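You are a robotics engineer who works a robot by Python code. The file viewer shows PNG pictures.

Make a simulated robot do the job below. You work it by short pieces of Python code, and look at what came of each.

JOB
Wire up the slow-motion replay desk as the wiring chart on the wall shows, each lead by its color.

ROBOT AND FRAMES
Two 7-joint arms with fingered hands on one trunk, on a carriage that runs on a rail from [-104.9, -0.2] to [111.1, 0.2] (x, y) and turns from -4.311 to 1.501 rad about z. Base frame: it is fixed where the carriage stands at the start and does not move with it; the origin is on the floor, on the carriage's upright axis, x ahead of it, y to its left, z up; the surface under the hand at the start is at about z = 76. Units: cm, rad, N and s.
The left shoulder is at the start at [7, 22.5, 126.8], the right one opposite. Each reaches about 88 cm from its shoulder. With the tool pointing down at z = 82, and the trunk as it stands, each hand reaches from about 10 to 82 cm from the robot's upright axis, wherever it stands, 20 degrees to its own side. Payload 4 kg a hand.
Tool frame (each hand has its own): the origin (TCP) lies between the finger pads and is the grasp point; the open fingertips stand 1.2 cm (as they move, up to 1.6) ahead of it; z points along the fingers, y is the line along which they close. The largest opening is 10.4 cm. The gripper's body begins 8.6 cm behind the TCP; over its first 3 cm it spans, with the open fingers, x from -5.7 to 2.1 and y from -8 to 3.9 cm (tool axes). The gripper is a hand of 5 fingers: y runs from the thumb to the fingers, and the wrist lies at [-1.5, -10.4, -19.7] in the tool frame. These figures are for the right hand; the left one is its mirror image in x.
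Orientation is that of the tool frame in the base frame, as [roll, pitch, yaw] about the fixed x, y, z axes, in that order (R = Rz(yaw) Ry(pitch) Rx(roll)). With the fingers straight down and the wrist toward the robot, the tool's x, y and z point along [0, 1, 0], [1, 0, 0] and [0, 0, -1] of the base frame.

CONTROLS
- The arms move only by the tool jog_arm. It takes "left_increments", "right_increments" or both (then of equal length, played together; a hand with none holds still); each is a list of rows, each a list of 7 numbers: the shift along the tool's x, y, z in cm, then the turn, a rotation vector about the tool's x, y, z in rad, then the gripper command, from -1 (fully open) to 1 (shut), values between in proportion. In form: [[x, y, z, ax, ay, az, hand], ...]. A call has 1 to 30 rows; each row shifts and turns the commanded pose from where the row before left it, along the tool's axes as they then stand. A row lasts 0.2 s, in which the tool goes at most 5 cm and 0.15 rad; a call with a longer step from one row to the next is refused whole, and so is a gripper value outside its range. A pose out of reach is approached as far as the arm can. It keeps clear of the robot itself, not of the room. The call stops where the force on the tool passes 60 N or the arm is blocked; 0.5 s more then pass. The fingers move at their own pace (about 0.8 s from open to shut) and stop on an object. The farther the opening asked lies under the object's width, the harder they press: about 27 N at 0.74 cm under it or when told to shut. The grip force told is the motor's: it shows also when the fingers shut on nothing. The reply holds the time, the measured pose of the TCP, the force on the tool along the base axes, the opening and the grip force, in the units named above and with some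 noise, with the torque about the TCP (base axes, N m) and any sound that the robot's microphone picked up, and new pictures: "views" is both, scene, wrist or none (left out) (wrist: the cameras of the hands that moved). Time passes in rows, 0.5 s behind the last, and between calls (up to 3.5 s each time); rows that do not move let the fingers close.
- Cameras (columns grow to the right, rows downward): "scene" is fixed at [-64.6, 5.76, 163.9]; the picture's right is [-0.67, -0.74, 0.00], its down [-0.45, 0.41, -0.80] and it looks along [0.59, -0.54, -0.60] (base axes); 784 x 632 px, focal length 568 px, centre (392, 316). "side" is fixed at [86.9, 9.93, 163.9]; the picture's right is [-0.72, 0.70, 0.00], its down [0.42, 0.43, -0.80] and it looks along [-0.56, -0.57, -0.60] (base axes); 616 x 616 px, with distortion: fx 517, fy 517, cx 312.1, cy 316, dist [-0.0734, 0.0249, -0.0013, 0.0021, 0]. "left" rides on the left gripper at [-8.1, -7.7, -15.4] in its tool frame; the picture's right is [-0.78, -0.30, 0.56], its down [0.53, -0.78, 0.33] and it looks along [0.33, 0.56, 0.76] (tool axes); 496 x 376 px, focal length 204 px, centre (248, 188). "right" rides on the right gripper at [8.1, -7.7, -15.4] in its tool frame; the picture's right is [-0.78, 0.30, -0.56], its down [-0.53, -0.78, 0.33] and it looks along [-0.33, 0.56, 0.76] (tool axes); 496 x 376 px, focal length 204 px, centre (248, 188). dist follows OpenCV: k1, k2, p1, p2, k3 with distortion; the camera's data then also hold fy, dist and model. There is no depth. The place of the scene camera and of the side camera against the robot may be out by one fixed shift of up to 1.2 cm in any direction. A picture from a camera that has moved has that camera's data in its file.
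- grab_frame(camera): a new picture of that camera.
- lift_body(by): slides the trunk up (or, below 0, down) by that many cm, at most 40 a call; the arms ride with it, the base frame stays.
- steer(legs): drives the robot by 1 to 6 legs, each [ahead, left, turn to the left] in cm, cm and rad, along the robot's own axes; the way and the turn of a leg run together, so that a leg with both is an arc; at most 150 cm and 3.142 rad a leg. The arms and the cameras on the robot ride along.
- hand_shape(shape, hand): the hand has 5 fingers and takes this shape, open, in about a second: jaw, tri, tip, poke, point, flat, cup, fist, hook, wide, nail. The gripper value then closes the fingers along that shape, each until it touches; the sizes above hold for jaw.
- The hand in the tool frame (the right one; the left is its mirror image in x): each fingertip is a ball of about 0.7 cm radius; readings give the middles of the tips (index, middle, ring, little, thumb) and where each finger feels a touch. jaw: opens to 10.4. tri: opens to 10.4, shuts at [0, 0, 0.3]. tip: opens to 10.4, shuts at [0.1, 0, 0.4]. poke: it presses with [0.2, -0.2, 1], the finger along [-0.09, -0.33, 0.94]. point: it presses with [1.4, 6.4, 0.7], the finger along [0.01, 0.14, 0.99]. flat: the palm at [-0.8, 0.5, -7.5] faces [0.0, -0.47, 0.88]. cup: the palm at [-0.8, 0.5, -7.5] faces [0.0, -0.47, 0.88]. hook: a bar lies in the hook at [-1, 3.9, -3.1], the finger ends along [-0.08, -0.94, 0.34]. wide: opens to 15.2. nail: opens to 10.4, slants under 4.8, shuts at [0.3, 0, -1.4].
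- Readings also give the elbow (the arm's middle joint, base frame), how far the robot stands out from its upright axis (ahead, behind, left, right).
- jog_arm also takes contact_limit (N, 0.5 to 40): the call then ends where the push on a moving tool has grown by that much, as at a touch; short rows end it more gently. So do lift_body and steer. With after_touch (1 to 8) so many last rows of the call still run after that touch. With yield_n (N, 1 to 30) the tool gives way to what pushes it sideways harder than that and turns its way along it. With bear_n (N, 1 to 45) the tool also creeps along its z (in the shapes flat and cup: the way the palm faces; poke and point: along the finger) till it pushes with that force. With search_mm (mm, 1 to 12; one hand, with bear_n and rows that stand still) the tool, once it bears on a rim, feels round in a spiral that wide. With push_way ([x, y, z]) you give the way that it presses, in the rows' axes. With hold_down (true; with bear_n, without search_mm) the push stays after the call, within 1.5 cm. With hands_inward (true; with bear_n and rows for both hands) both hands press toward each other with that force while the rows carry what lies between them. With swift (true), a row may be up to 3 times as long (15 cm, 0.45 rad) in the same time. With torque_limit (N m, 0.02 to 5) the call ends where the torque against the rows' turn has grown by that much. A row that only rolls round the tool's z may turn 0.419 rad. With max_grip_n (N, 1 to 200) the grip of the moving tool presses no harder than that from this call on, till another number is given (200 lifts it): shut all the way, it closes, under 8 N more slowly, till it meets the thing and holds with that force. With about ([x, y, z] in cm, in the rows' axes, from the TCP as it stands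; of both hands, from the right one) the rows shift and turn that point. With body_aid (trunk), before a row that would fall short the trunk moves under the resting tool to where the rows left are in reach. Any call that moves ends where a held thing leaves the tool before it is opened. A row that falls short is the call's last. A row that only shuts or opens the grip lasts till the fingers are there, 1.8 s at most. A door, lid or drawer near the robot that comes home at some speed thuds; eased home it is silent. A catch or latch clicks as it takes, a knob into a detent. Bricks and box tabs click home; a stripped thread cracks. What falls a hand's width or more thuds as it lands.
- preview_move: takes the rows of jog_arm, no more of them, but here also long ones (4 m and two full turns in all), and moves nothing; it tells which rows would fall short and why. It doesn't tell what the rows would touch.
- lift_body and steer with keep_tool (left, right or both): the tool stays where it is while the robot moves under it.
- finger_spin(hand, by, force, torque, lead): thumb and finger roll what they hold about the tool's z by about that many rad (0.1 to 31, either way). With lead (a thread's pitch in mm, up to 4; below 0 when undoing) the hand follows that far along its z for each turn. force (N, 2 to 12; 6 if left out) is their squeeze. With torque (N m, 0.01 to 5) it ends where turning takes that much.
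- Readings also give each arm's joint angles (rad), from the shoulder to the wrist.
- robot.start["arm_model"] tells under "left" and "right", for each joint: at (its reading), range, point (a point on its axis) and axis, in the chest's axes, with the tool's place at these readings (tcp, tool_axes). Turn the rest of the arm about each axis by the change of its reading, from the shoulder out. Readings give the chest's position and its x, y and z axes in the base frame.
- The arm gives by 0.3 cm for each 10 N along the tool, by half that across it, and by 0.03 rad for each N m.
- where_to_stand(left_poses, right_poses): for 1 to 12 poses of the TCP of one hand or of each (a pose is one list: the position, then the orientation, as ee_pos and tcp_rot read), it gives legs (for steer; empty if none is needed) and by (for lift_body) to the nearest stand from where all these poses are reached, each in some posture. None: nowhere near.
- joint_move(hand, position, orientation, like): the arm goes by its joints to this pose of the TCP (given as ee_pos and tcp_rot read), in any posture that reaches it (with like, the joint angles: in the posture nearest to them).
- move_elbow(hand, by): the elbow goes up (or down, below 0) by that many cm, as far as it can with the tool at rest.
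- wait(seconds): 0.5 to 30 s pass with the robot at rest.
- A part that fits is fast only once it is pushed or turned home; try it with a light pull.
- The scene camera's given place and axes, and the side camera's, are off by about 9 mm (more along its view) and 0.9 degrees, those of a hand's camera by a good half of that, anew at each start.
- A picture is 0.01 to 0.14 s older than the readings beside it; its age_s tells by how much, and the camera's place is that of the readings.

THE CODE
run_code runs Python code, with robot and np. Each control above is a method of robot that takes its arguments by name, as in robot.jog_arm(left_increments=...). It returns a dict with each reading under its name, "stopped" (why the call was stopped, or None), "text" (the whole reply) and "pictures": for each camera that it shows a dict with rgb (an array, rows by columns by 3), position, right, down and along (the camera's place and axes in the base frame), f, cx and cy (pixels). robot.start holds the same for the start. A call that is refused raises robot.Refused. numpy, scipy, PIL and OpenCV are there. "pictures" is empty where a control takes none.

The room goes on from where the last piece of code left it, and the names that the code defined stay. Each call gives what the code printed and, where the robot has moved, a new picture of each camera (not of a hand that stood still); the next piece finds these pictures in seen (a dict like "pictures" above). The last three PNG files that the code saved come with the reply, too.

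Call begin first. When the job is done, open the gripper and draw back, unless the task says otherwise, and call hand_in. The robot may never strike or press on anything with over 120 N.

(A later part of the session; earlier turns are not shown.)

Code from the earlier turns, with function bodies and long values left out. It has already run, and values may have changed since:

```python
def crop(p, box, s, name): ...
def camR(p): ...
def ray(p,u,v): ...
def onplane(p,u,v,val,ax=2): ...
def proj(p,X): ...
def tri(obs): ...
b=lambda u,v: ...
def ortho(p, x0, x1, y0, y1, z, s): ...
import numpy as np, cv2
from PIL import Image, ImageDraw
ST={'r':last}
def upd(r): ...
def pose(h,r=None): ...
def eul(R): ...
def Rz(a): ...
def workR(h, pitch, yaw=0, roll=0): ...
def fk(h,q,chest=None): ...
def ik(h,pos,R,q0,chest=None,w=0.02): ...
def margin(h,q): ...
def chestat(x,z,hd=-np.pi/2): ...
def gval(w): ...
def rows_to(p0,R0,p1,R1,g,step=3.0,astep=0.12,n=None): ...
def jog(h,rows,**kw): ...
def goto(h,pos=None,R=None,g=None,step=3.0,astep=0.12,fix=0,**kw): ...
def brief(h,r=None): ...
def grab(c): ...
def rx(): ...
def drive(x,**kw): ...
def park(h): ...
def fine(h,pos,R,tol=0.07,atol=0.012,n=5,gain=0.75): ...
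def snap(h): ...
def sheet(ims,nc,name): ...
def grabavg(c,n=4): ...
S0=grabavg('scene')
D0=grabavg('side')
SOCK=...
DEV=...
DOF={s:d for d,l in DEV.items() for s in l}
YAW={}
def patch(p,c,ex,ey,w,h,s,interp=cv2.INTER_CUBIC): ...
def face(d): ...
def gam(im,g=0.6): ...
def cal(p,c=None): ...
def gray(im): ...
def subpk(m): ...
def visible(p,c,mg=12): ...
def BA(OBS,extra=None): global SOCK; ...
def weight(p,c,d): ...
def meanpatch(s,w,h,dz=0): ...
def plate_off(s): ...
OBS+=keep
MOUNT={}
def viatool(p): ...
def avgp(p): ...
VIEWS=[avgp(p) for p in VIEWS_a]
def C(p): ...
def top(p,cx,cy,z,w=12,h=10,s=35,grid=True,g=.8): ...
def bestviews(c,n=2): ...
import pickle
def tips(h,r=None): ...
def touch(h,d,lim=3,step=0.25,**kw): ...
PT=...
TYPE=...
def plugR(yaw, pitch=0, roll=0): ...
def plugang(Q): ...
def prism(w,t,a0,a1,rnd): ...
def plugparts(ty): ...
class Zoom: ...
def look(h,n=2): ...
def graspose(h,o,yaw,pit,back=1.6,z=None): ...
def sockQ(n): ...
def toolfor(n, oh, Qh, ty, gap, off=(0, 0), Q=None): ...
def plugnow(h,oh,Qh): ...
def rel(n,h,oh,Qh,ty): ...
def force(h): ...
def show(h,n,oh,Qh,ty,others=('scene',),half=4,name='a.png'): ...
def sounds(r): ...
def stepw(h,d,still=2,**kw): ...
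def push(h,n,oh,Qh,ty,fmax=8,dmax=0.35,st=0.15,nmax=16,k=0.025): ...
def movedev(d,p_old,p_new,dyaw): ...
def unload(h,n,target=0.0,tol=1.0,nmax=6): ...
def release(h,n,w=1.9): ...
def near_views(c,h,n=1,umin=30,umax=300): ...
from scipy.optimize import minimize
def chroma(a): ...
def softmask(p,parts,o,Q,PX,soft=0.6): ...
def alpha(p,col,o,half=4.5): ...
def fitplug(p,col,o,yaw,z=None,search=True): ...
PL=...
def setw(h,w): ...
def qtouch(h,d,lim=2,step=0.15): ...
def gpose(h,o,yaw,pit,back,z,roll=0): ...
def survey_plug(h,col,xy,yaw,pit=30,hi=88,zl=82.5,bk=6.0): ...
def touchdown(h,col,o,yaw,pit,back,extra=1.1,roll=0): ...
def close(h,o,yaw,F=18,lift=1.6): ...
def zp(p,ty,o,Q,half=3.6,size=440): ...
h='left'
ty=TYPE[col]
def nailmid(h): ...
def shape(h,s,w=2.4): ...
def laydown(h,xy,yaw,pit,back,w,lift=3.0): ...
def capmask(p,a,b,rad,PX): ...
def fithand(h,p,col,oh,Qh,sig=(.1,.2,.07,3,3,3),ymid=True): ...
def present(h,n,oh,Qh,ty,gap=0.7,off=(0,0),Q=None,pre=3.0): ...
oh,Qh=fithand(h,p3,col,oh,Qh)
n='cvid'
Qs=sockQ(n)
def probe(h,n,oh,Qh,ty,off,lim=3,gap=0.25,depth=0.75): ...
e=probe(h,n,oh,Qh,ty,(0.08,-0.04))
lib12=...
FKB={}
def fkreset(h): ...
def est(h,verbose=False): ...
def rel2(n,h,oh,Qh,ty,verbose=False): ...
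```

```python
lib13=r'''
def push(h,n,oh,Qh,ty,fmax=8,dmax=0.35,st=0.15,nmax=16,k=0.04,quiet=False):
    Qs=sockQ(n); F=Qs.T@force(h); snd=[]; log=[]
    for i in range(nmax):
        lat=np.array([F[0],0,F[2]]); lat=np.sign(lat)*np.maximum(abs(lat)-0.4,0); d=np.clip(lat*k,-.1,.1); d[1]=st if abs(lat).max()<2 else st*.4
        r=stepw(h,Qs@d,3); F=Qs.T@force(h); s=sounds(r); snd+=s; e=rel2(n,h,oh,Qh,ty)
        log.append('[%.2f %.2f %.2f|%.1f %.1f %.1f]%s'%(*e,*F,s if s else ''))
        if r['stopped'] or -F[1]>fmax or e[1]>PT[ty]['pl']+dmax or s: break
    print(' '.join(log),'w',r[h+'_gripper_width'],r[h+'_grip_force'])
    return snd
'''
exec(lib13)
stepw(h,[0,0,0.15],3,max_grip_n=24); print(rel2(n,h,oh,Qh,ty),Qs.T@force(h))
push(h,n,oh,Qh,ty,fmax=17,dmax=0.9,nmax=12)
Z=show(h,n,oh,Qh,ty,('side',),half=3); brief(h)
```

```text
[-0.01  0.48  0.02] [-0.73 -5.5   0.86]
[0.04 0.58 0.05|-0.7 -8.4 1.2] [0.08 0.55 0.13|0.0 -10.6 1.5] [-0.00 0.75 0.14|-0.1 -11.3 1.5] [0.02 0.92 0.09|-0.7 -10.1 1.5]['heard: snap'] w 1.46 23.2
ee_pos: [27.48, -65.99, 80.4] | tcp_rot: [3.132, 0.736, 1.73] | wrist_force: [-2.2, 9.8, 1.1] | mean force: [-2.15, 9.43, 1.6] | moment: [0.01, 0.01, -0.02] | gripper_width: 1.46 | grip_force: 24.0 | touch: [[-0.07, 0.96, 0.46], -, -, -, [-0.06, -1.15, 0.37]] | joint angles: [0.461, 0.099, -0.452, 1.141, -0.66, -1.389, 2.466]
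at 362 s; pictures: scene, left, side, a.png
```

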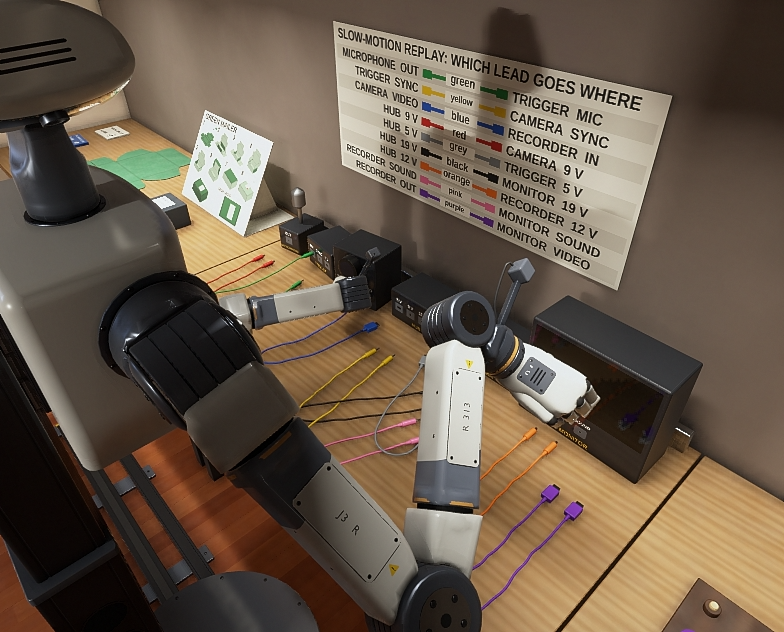

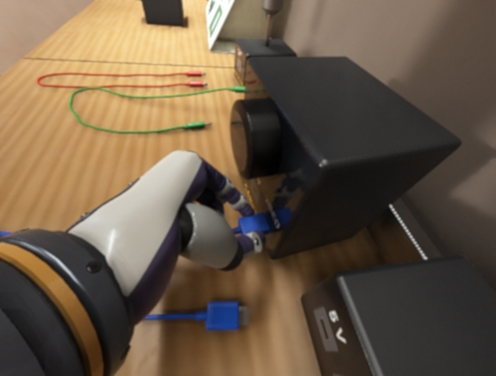

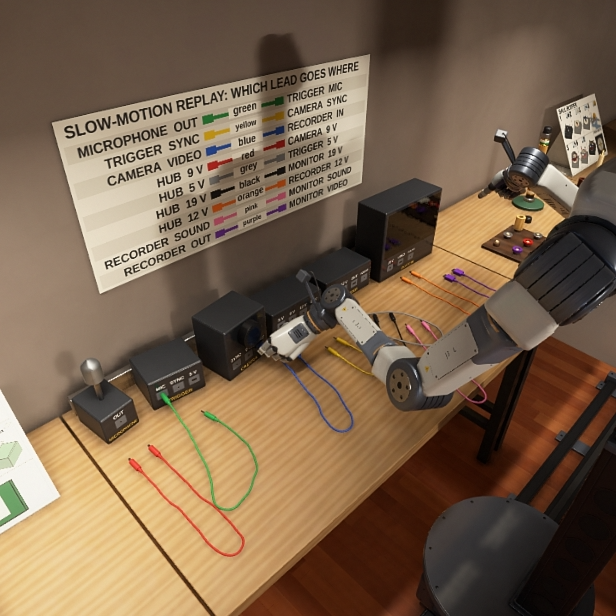

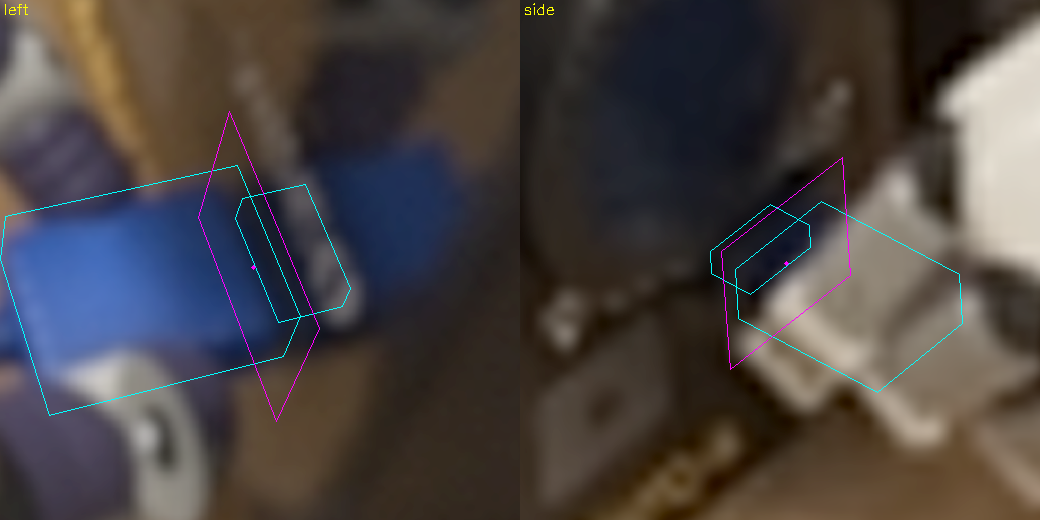

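```python
lib14=r'''
def finish(h,n,oh,Qh,ty,seat=13.5):
    if -(sockQ(n).T@force(h))[1]<seat: push(h,n,oh,Qh,ty,fmax=seat,dmax=3,nmax=4)
    unload(h,n,tol=1.5); e0=rel2(n,h,oh,Qh,ty)
    F=unload(h,n,target=2.5,tol=1.2,nmax=4); e1=rel2(n,h,oh,Qh,ty); s=sounds(ST['r'])
    F2=unload(h,n,tol=1.3,nmax=4); print('pull test',F,'moved',(e1-e0)[1].round(2),'depth',e1[1].round(2),s,F2)
    release(h,n,PT[ty]['w']+0.8)
def overview(name='b.png',z=76.6,xr=(-50,76),s=9):
    o=[]
    for c in('scene','side'):
        p=cal(grabavg(c,2)); o.append(top(p,(xr[0]+xr[1])/2,-48,z,xr[1]-xr[0],54,s,grid=False,g=.9))
    for im in o:
        for x in range(int(xr[0])//10*10+10,int(xr[1]),10):
            u=int((xr[1]-x)*s); cv2.putText(im,str(x),(u-8,im.shape[0]-4),0,.4,(255,255,255))
            for y in range(-70,-21,10): cv2.circle(im,(u,int((y+75)*s)),1,(0,255,255),-1)
        for y in range(-70,-21,10): cv2.putText(im,str(y),(0,int((y+75)*s)+4),0,.4,(255,255,255))
    Image.fromarray(np.vstack(o)).save(name)
def seated(h,n,ty,name='a.png'):
    p=look(h); Qs=sockQ(n); sheet([Zoom(p,SOCK[n],5,440).im,Zoom(p,SOCK[n],5,440).plug(ty,SOCK[n],Qs).sock(n).im],2,name); return p
'''
exec(lib14)
finish(h,n,oh,Qh,ty); p=seated(h,n,ty); brief(h)
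```

```text
[0.05 0.93 0.18|-0.7 -9.9 1.4] [0.03 1.05 0.24|-1.1 -12.9 1.1] [-0.01 1.13 0.23|-0.6 -16.6 1.9] w 1.45 23.9
pull test [-1.02  2.91 -0.21] moved -0.05 depth 0.84 [] [ 1.05 -0.25 -0.11]
ee_pos: [26.42, -59.34, 85.65] | tcp_rot: [3.133, 0.736, 1.724] | wrist_force: [0.2, 0.8, 0.5] | mean force: [0.05, 0.07, 0.18] | moment: [0.01, -0.01, 0.06] | gripper_width: 2.65 | grip_force: 0.0 | joint angles: [0.284, 0.152, -0.45, 1.58, -0.674, -1.604, 2.325]
at 380 s; pictures: scene, left, side, a.png
```

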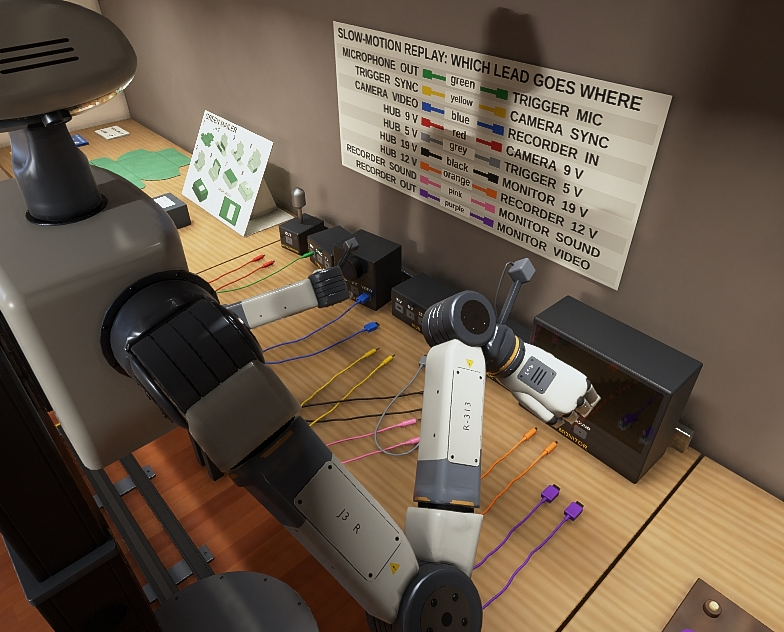

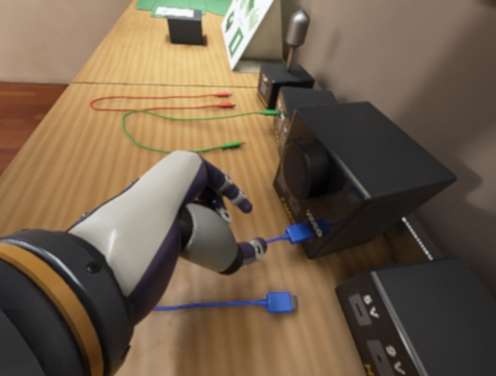

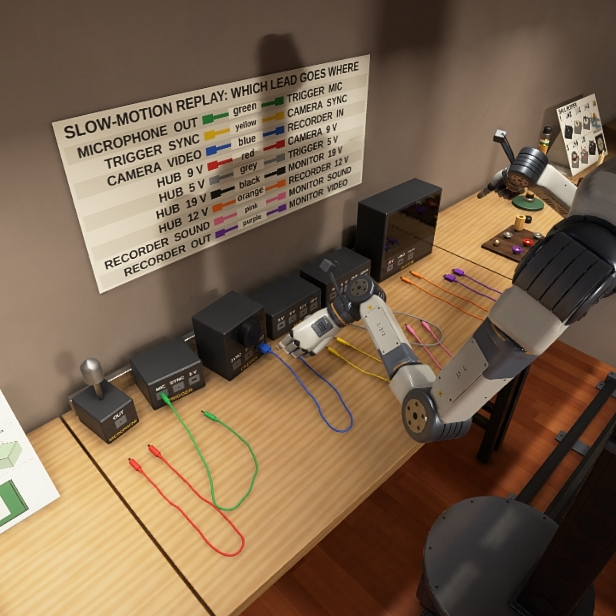

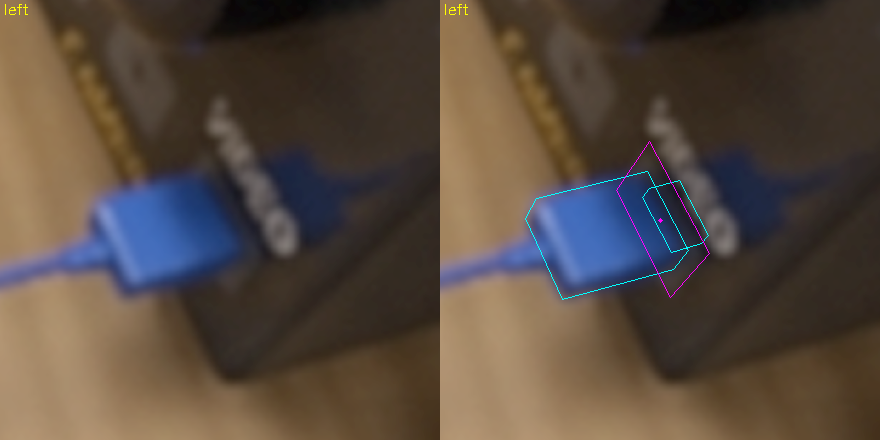

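```python
lib15=r'''
ORIG=pickle.load(open('cal.pkl','rb')); FS=12
def devframe(d,S=None,Y=None):
    S=S or SOCK; Y=Y or YAW; c=np.mean([S[s] for s in DEV[d]],0); return c,Y[d]
def facepatch(p,c,yaw,w): return gray(patch(p,c+[0,0,0.0],Rz(np.radians(yaw))@np.array([-1.,0,0]),np.array([0,0,-1.]),w,7.0,FS,cv2.INTER_LINEAR))
def hp(I,s=1.0): return cv2.GaussianBlur(I,(0,0),s)-cv2.GaussianBlur(I,(0,0),9)
FT={}
for d,l in DEV.items():
    c,yw=devframe(d,ORIG['SOCK'],ORIG['YAW']); w=np.linalg.norm(ORIG['SOCK'][l[0]]-ORIG['SOCK'][l[-1]])+4.2; acc=[];wt=[]
    for i in sorted({o[0] for o in OBS if o[1] in l}):
        if VIEWS[i]['cam'] in('left','right') and sum(o[0]==i and o[1] in l for o in OBS)==len(l):
            p=cal(VIEWS[i]); acc.append(facepatch(p,c,yw,w)); wt.append(weight(p,c,d))
    k=np.argsort(wt)[-5:]; FT[d]=(np.median(np.array(acc)[k],0).astype(np.float32),w)
FULL={'tmic','cvid'}
def refit(d,ps,apply=True,rng=1.0,vis=False):
    T,w=FT[d]; c,yw=devframe(d); M=np.ones(T.shape,bool); ex=face(d)[0]; Th=hp(T,1.3)
    for s in DEV[d]:
        if s in FULL:
            u=int(T.shape[1]/2+(SOCK[s]-c)@ex*FS); M[int(2.2*FS):,max(0,u-int(2*FS)):u+int(2*FS)]=False
    def sc(x,p):
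        I=hp(facepatch(p,c+[x[0],x[1],0],yw+x[2]*10,w)); a=np.clip(I[M],-25,40); b=Th[M]; a=a-a.mean(); b=b-b.mean(); return float(a@b/np.sqrt((a@a)*(b@b)+1e-9))
    def cost(x): return -np.mean([sc(x,p) for p in ps])
    g=[np.array([a,b,y]) for a in np.arange(-.6,.61,.3)*min(1,rng) for b in np.arange(-rng,.41,.2) for y in ((0,) if rng<=1 else(-.9,-.6,-.3,0,.3,.6))]
    x0=min(g,key=cost); x=minimize(cost,x0,method='Nelder-Mead',options=dict(xatol=.004,fatol=1e-5,initial_simplex=x0+np.vstack([np.zeros(3),np.eye(3)*.12]))).x
    print('refit',d,'dx,dy',x[:2],'dyaw',round(x[2]*10,2),'ncc',[round(sc(x,p),2) for p in ps])
    if apply: movedev(d,c[:2],c[:2]+x[:2],x[2]*10)
    return x
'''
exec(lib15)
goto('left',[28,-54,92],workR('left',55,-25)); pa=look('left')
park('left'); Sx=cal(grabavg('scene')); Dx=cal(grabavg('side'))
for ps in ([pa],[Dx],[Sx],[cal(D0)],[cal(S0)]): refit('cam',ps,False)
for ps in ([pa],[Dx],[Sx]): refit('trig',ps,False)
overview()
```

```text
goto off by 0.41 0.008
refit cam dx,dy [-0.07 -0.01] dyaw -0.05 ncc [0.83]
refit cam dx,dy [0.   0.05] dyaw -0.18 ncc [0.75]
refit cam dx,dy [0.04 0.02] dyaw 0.37 ncc [0.84]
refit cam dx,dy [0.02 0.05] dyaw 0.02 ncc [0.81]
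refit cam dx,dy [0.03 0.03] dyaw 0.37 ncc [0.87]
refit trig dx,dy [ 0.05 -0.19] dyaw -0.31 ncc [0.9]
refit trig dx,dy [ 0.09 -0.1 ] dyaw -0.5 ncc [0.93]
refit trig dx,dy [ 0.12 -0.09] dyaw -0.2 ncc [0.84]
at 385 s; pictures: scene, left, side, b.png
```

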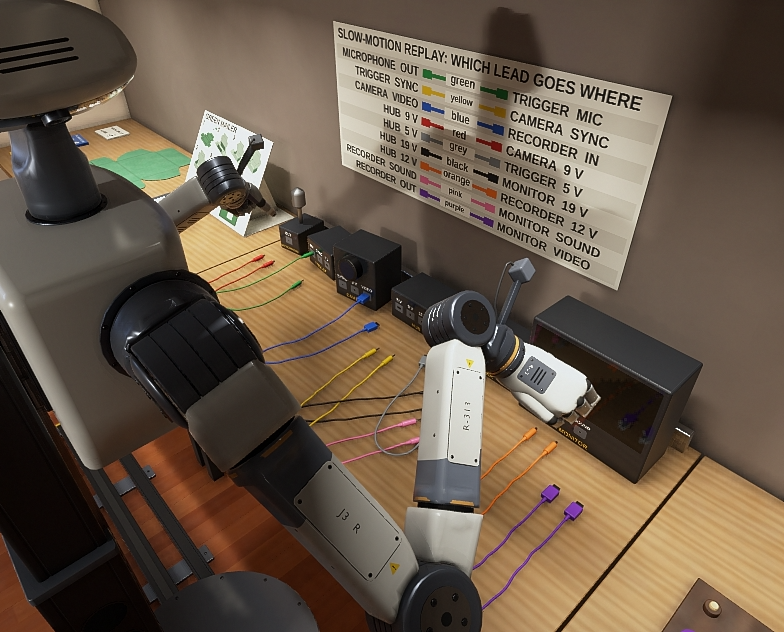

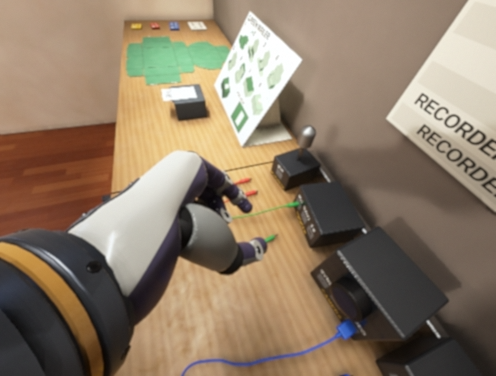

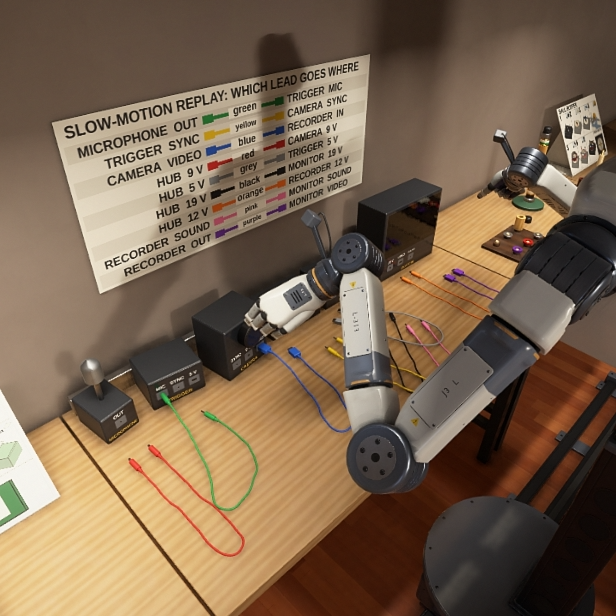

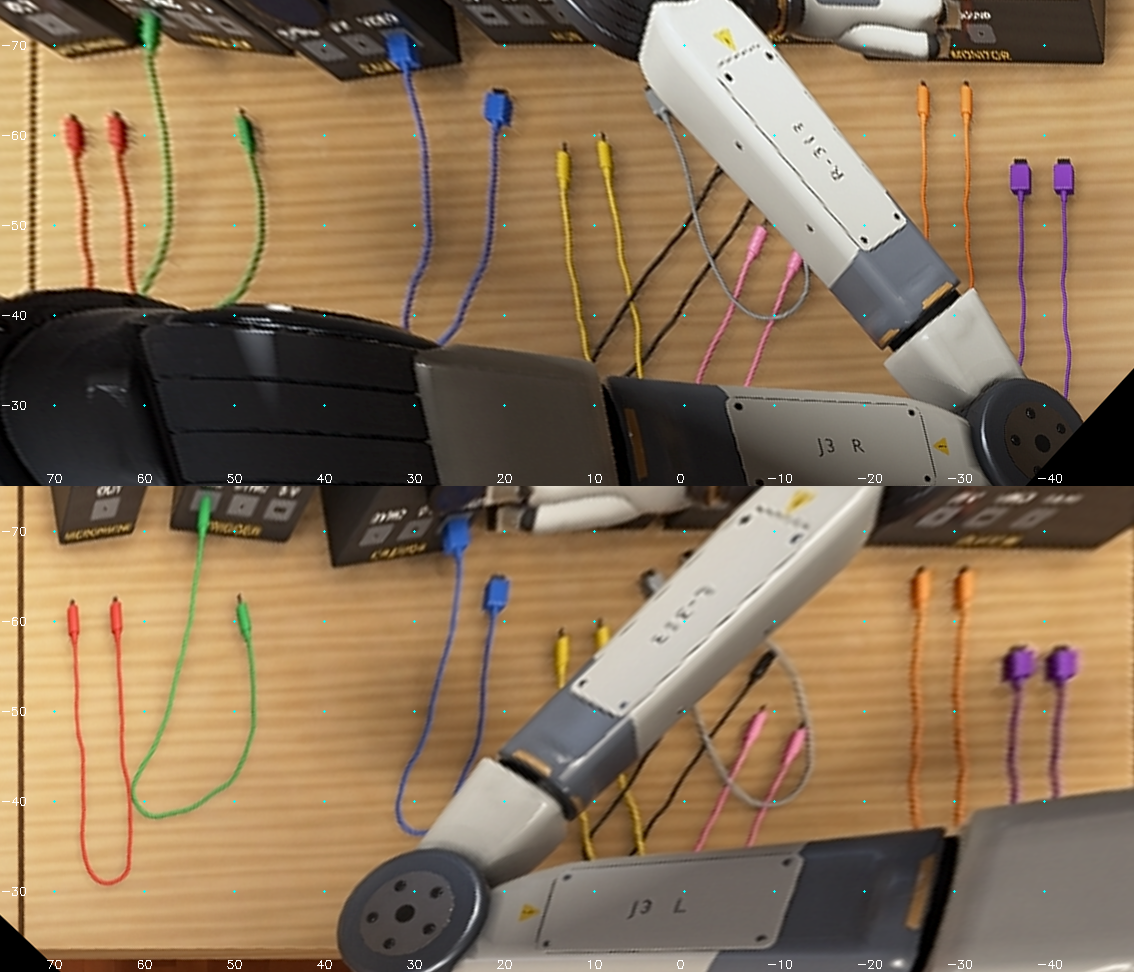

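```python
refit('trig',[pa,Dx,Sx])
h='right'; col='red'; ty=TYPE[col]
drive(94); shape(h,'nail')
p,o,yaw,s=survey_plug(h,col,PL['R1'][1],PL['R1'][2],31)
p1=touchdown(h,col,o,yaw,31,1.9,extra=0.9); sheet([zp(p,ty,o,plugR(yaw)),zp(p1,ty,o,plugR(yaw))],2,'a.png')
```

```text
refit trig dx,dy [ 0.08 -0.11] dyaw -0.34 ncc [0.86, 0.93, 0.83]
fit [ 63.13 -61.69  76.5 ] 3.6 0.95
touch True [None, None, None, None, [-0.46, -4.44, -1.28]] tips rel [[-1.71, -1.91, 0.91], [1.76, -2.02, 1.12]] z [77.41 77.62] q [0.346, 0.382, -0.581, 1.347, -0.311, -1.318, 2.269]
at 406 s; pictures: scene, right, left, side, a.png
```

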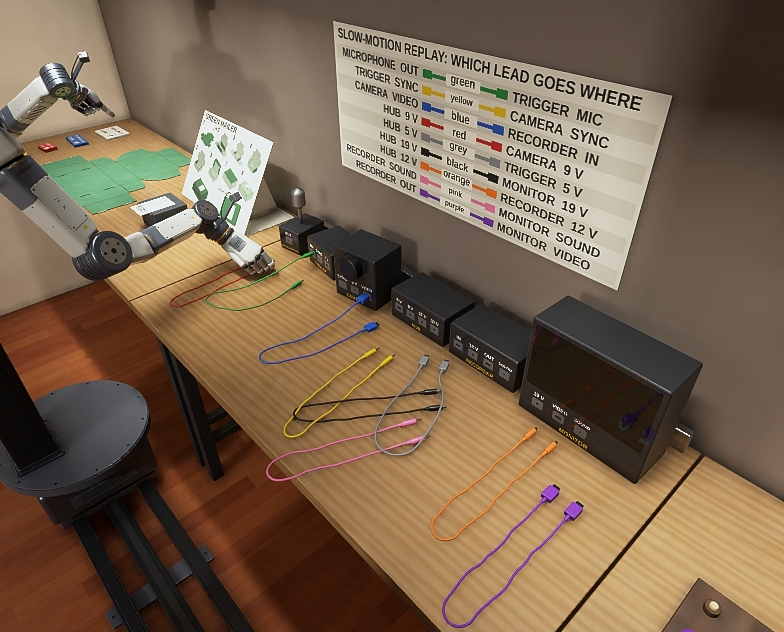

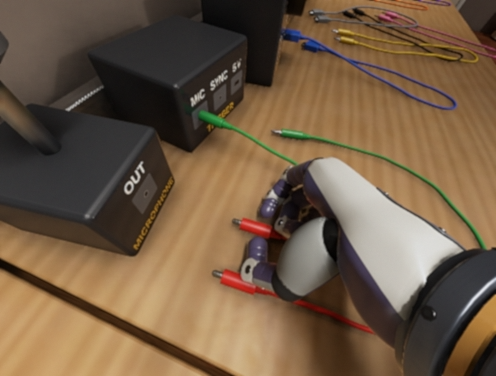

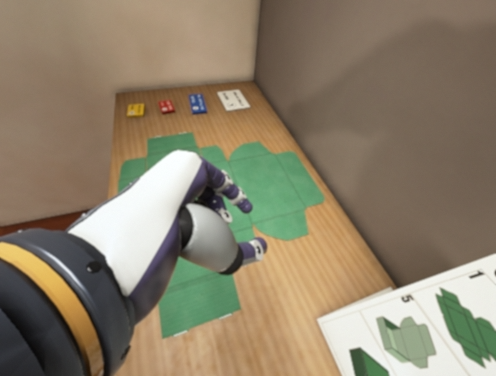

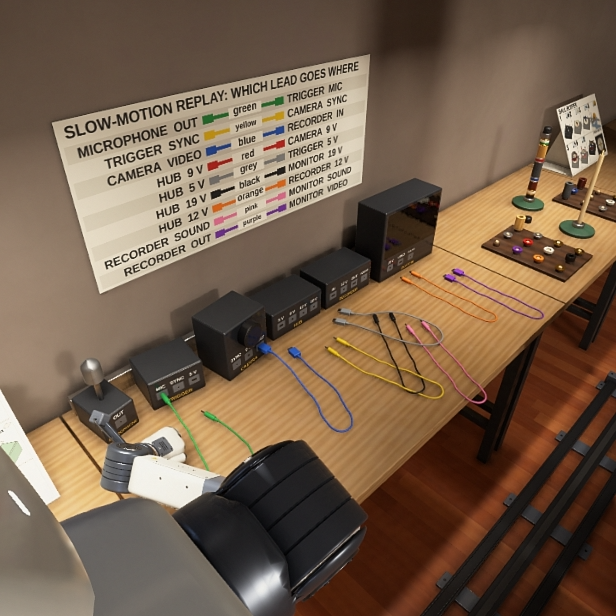

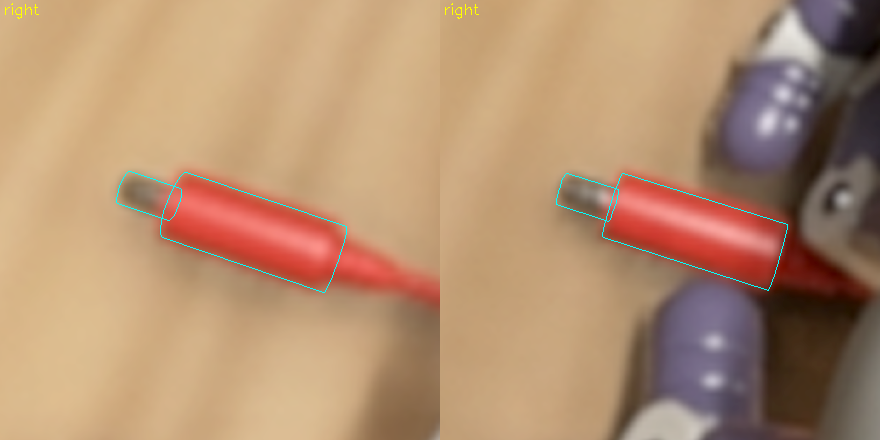

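```python
lib16=r'''
def nudge(h,col,o,yaw,sgn,back,nmax=6):
    # move toward sgn*side till the tips reach the desk
    sdv=plugR(yaw)[:,0]*sgn; tot=0
    for i in range(nmax):
        stepw(h,[0,0,0.1],0); qtouch(h,sdv*0.45,lim=4,step=0.15); tot+=0.45
        r=qtouch(h,[0,0,-1.0]); z=tips(h)[[0,4],2]
        if z.mean()<77.08: break
    stepw(h,[0,0,0.1],0); qtouch(h,sdv*0.6,lim=4,step=0.15); stepw(h,-sdv*0.4+[0,0,0.2],0); tot+=0.6
    p=look(h); o,yaw,s=fitplug(p,col,o+sdv*max(0,tot-0.5),yaw); print('nudged',tot,o,round(yaw,1),round(s,2),((tips(h)[[0,4]]-o)@plugR(yaw)).round(2).tolist())
    return p,o,yaw
def reseat(h,col,o,yaw,pit,back):
    t,R=gpose(h,o,yaw,pit,back,77.5); goto(h,t,R,step=0.4,astep=0.05); fine(h,t,R,n=3)
    r=qtouch(h,[0,0,-1.2]); tp=tips(h)[[0,4]]
    print('touch',bool(r['stopped']),r.get(h+'_touch'),'tips rel',((tp-o)@plugR(yaw)).round(2).tolist(),'z',tp[:,2].round(2)); return look(h)
'''
exec(lib16)
p,o,yaw=nudge(h,col,o,yaw,-1,1.9)
p1=reseat(h,col,o,yaw,31,1.9); sheet([zp(p,ty,o,plugR(yaw)),zp(p1,ty,o,plugR(yaw))],2,'a.png')
```

```text
nudged 1.05 [ 62.84 -61.54  76.5 ] 1.4 0.91 [[-1.98, -1.55, 0.39], [1.5, -1.88, 0.54]]
touch True [None, None, None, None, [-0.18, -2.14, -0.69]] tips rel [[-1.8, -1.95, 0.25], [1.69, -2.15, 0.38]] z [76.75 76.88]
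at 417 s; pictures: scene, right, side, a.png
```

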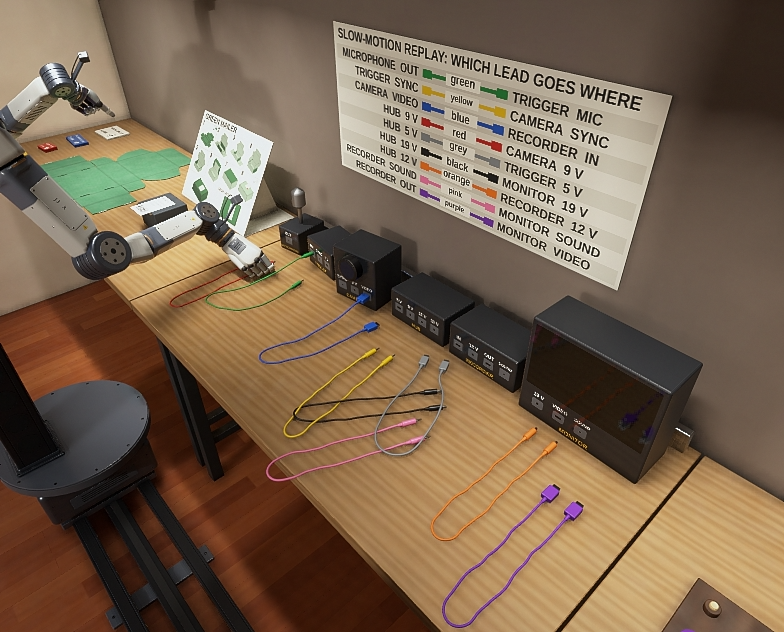

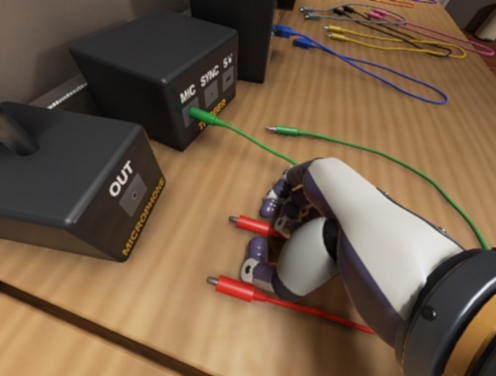

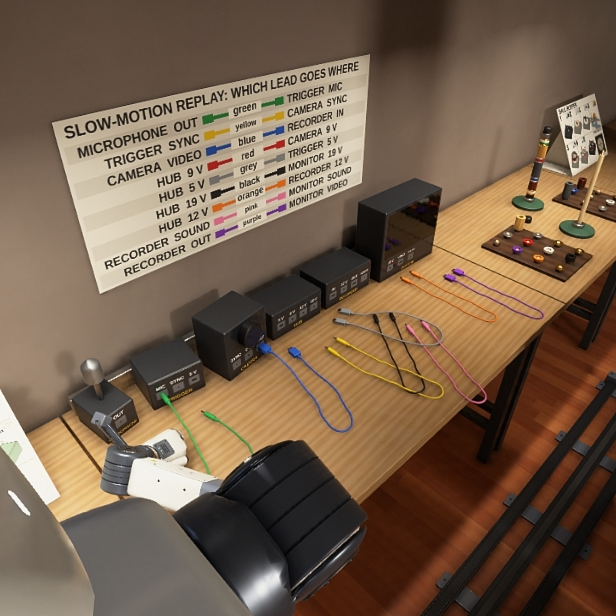

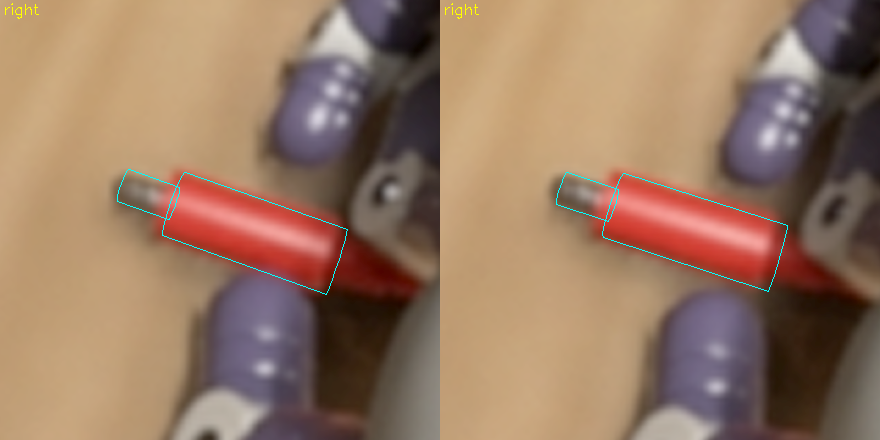

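```python
o=o+plugR(yaw)[:,1]*0.17
p1=reseat(h,col,o,yaw,31,1.8)
oh,Qh,p2,p3=close(h,o,yaw)
oh,Qh=fithand(h,p3,col,oh,Qh); oo,Q=plugnow(h,oh,Qh)
sheet([zp(p1,ty,o,plugR(yaw)),zp(p2,ty,o,plugR(yaw)),zp(p3,ty,oo,Q)],3,'a.png')
```

```text
touch True None tips rel [[-1.84, -1.91, 0.22], [1.65, -2.11, 0.35]] z [76.72 76.85]
shut w 0.86 4.6 [[0.16, 0.56, -1.29], None, None, None, [0.22, -0.86, -1.31]]
goto off by 0.41 0.001
held w 0.52 8.4 [[0.31, 0.4, -1.24], None, None, None, [0.3, -0.84, -1.17]] [0.37, 0.75, -1.27] [0.33, -1.3, -1.48]
inhand d(side,fwd,up,yaw,pitch,roll) [ 0.03  0.02  0.01  3.56 -1.28 -0.53] tip shift [ 0.19  0.01 -0.05]
at 428 s; pictures: scene, right, side, a.png
```

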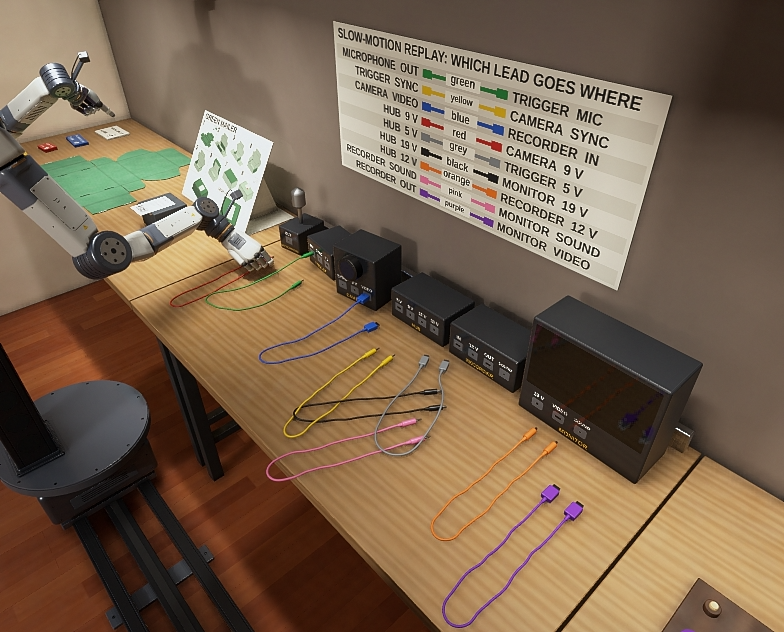

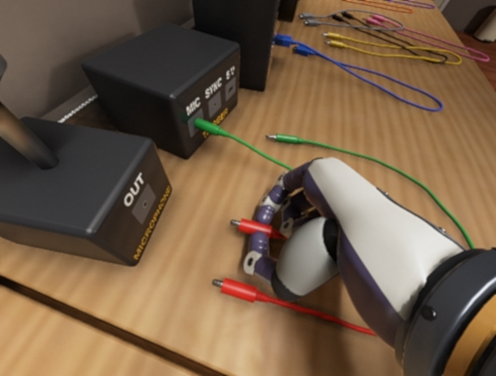

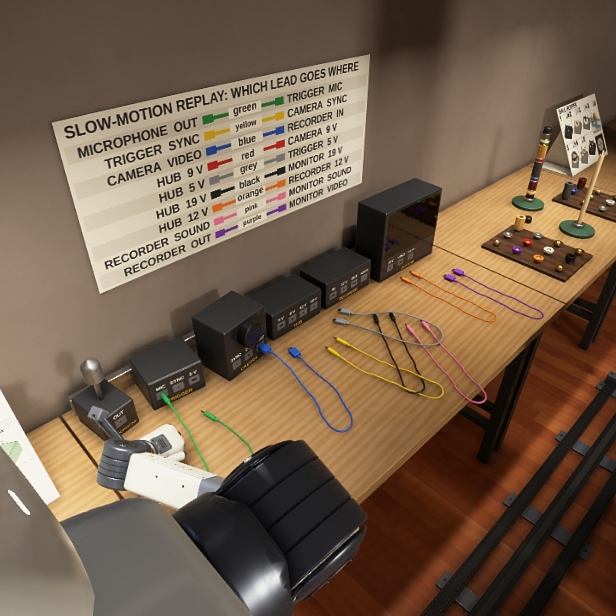

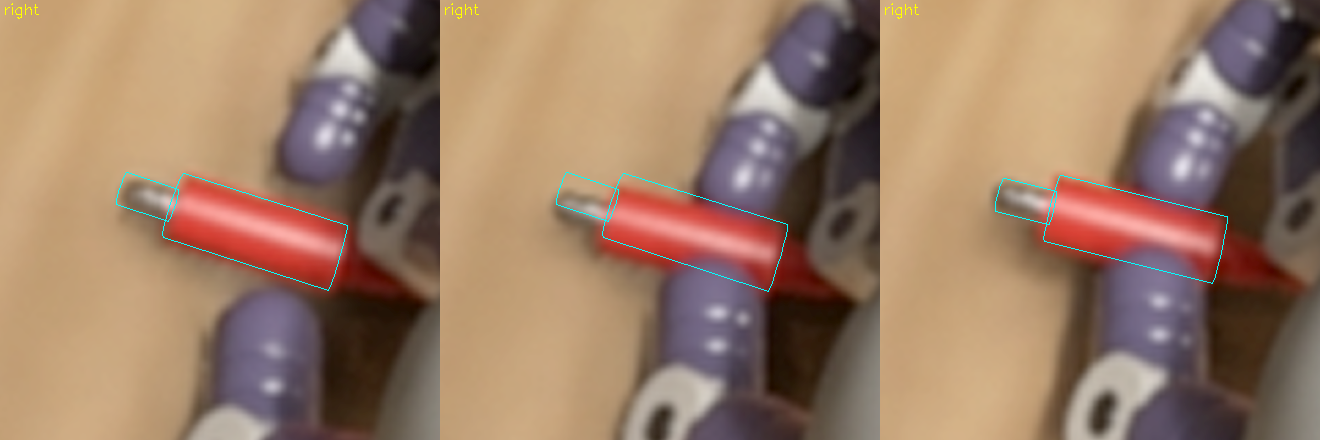

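```python
t,R=pose(h); goto(h,[t[0],-57,88],R,step=1.0)
for x in (80,66): 
    r=drive(x); print(r[h+'_gripper_width'],r[h+'_grip_force'])
    if r['stopped']: break
p3=look(h); oh,Qh=fithand(h,p3,col,oh,Qh); oo,Q=plugnow(h,oh,Qh); print(oo,plugang(Q))
sheet([zp(p3,ty,oo,Q)],1,'a.png')
```

```text
0.52 8.8
0.51 8.4
inhand d(side,fwd,up,yaw,pitch,roll) [ 0.07  0.02 -0.03 -1.66  1.66 -0.32] tip shift [-0.01  0.01  0.05]
[ 34.01 -58.24  89.1 ] [ 2.78  0.44 -0.82]
at 435 s; pictures: scene, right, left, side, a.png
```

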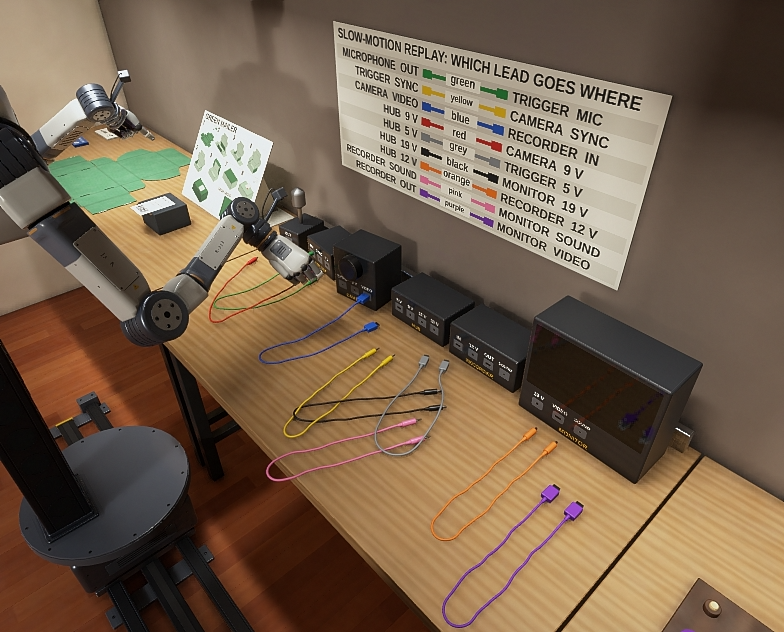

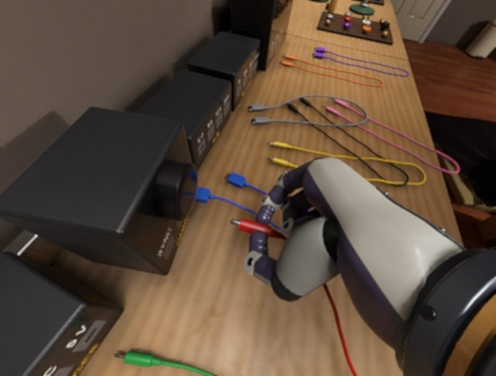

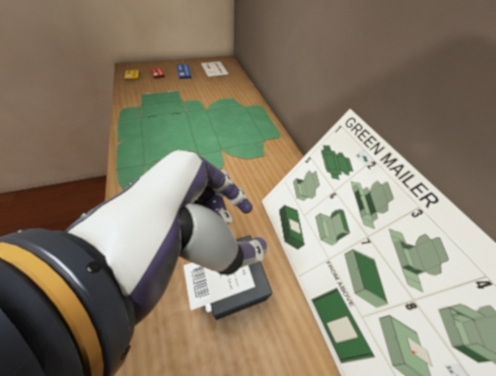

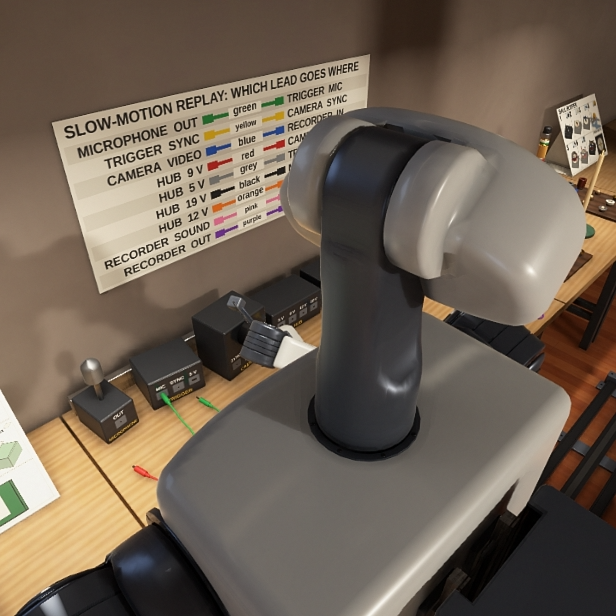

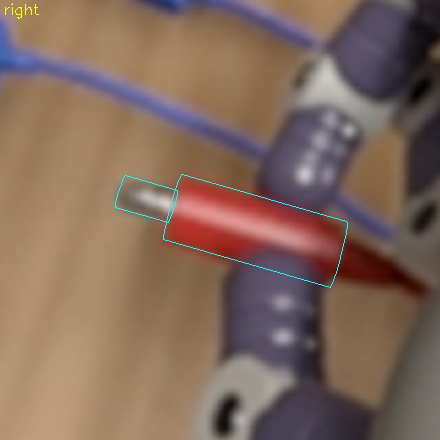

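```python
lib17=r'''
def fine2(h,n,oh,Qh,ty,tgt,tol=0.07,nmax=4,gain=0.7):
    Qs=sockQ(n)
    for i in range(nmax):
        e=np.array(tgt)-rel2(n,h,oh,Qh,ty)
        if max(abs(e[0]),abs(e[2]),abs(e[1])/2)<tol: break
        stepw(h,Qs@e*gain,0)
    return rel2(n,h,oh,Qh,ty)
def present(h,n,oh,Qh,ty,gap=0.6,off=(0,0),roll=0,pre=4.0):
    Q=plugR(YAW[DOF[n]],0,roll); t,R=toolfor(n,oh,Qh,ty,pre,off,Q); p0,R0=pose(h)
    if p0[2]<t[2]-0.3: goto(h,[p0[0],p0[1],t[2]],R0,step=0.8)
    elif p0[2]>t[2]+3:
        r=goto(h,[t[0],t[1]+1.5,p0[2]],R,step=1.2,astep=0.07)
        if r['stopped']: return False
    r=goto(h,t,R,step=1.0,astep=0.07)
    if r['stopped']: return False
    fine(h,t,R,tol=0.25,n=2); t,R=toolfor(n,oh,Qh,ty,gap,off,Q); r=goto(h,t,R,step=0.5,contact_limit=4)
    if r['stopped']: brief(h); return False
    fkreset(h); print('presented',fine2(h,n,oh,Qh,ty,[off[0],-gap,off[1]]),plugang(plugnow(h,oh,Qh)[1]),'q',ST['r'][h+'_joint angles'],ST['r'].get(h+'_touch')); return True
def enter(h,n,oh,Qh,ty,depth=0.7,lim=3):
    Qs=sockQ(n); e0=rel2(n,h,oh,Qh,ty); r=qtouch(h,Qs[:,1]*(depth-e0[1]),lim,0.15); upd(robot.wait(seconds=0.5))
    e=rel2(n,h,oh,Qh,ty); print('enter',e0,'->',e,'F',Qs.T@force(h),bool(r['stopped']),sounds(r)); return e
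'''
exec(lib17)
n='c9'; ok=present(h,n,oh,Qh,ty,roll=-22)
Z=show(h,n,oh,Qh,ty,('scene',),half=4)
```

```text
presented [-0.   -0.6  -0.06] [  8.68  -0.41 -22.06] q [0.49, 0.34, -0.723, 1.119, -0.592, -1.328, 2.258] [[0.35, 0.46, -1.18], None, None, None, [0.37, -0.64, -1.25]]
at 443 s; pictures: scene, right, side, a.png
```

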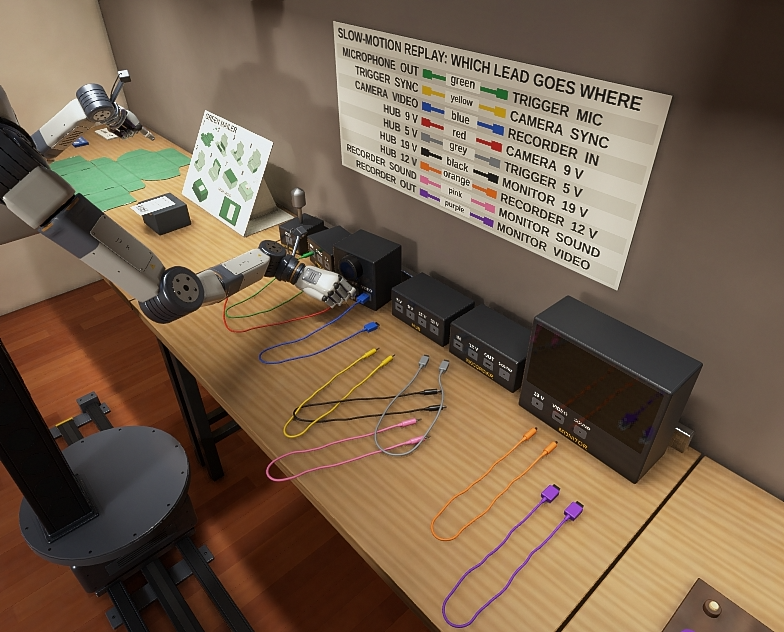

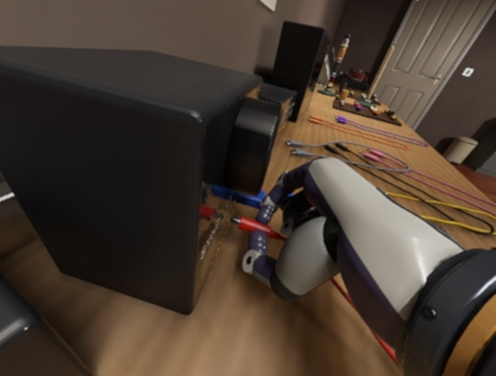

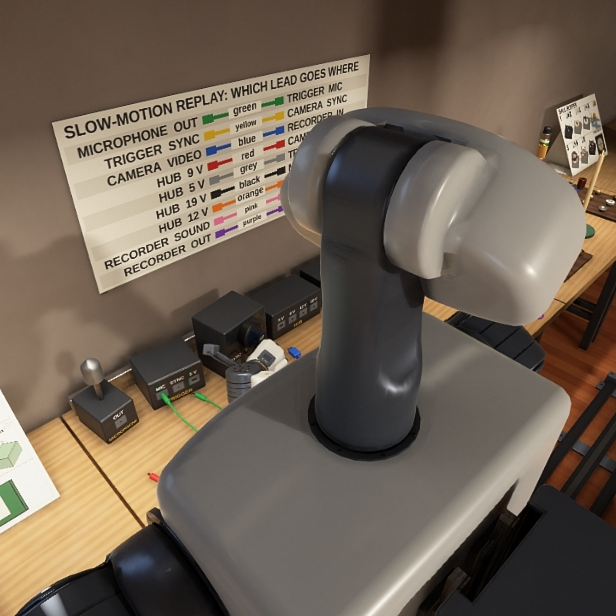

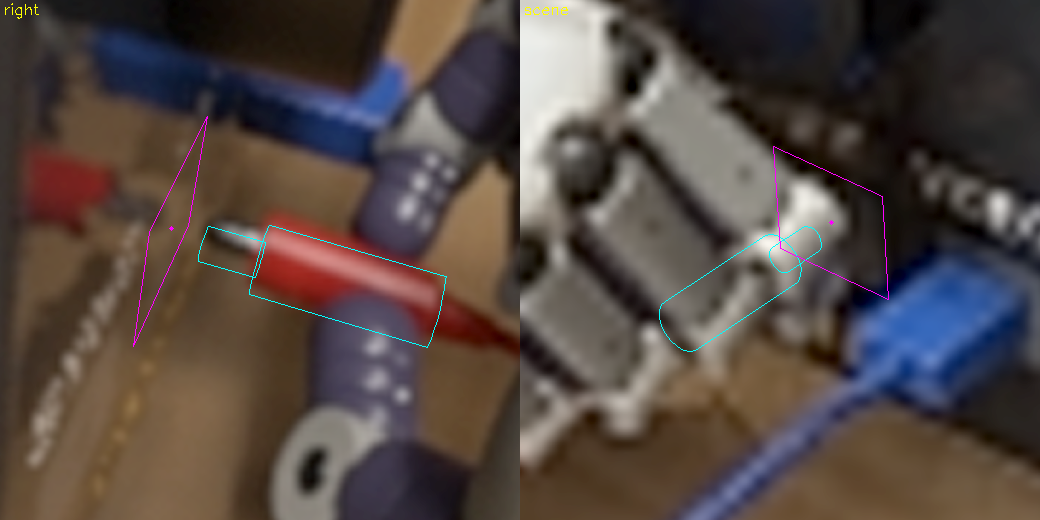

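```python
lib18=r'''
def realign(h,n,col,oh,Qh,gap=0.5,off=(0,0),sig=(.08,.15,.05,4,2.5,2),roll=None):
    ty=TYPE[col]; p=look(h); oh,Qh=fithand(h,p,col,oh,Qh,sig)
    if roll is None: roll=plugang(plugnow(h,oh,Qh)[1])[2]
    t,R=toolfor(n,oh,Qh,ty,gap,off,plugR(YAW[DOF[n]],0,roll)); goto(h,t,R,step=0.3,astep=0.03)
    print('realigned',fine2(h,n,oh,Qh,ty,[off[0],-gap,off[1]]),plugang(plugnow(h,oh,Qh)[1])); return oh,Qh
'''
exec(lib18)
oh,Qh=realign(h,n,col,oh,Qh)
p=look(h); oo,Q=plugnow(h,oh,Qh); i0=Zoom(p,oo,3).plug(ty,oo,Q).sock(n).im
e=enter(h,n,oh,Qh,ty)
p=look(h); oo,Q=plugnow(h,oh,Qh); sheet([i0,Zoom(p,oo,3).plug(ty,oo,Q).sock(n).im],2,'a.png'); brief(h)
```

```text
inhand d(side,fwd,up,yaw,pitch,roll) [-0.09  0.06  0.02 -3.85  1.07 -0.31] tip shift [-0.26  0.05  0.07]
realigned [-0.04 -0.4   0.03] [  8.57   0.14 -22.3 ]
enter [-0.05 -0.4   0.02] -> [-0.   -0.02  0.11] F [-1.43 -0.08  0.39] True []
ee_pos: [31.21, -65.09, 79.06] | tcp_rot: [2.728, -0.467, -1.196] | wrist_force: [-0.9, 1.7, 0.6] | mean force: [-1.86, 0.8, -0.13] | moment: [0.03, 0.01, -0.08] | gripper_width: 0.43 | grip_force: 13.1 | touch: [[0.52, 0.48, -0.91], -, -, -, [0.3, -0.67, -1.09]] | joint angles: [0.497, 0.349, -0.726, 1.124, -0.569, -1.295, 2.206]
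at 448 s; pictures: scene, right, side, a.png
```

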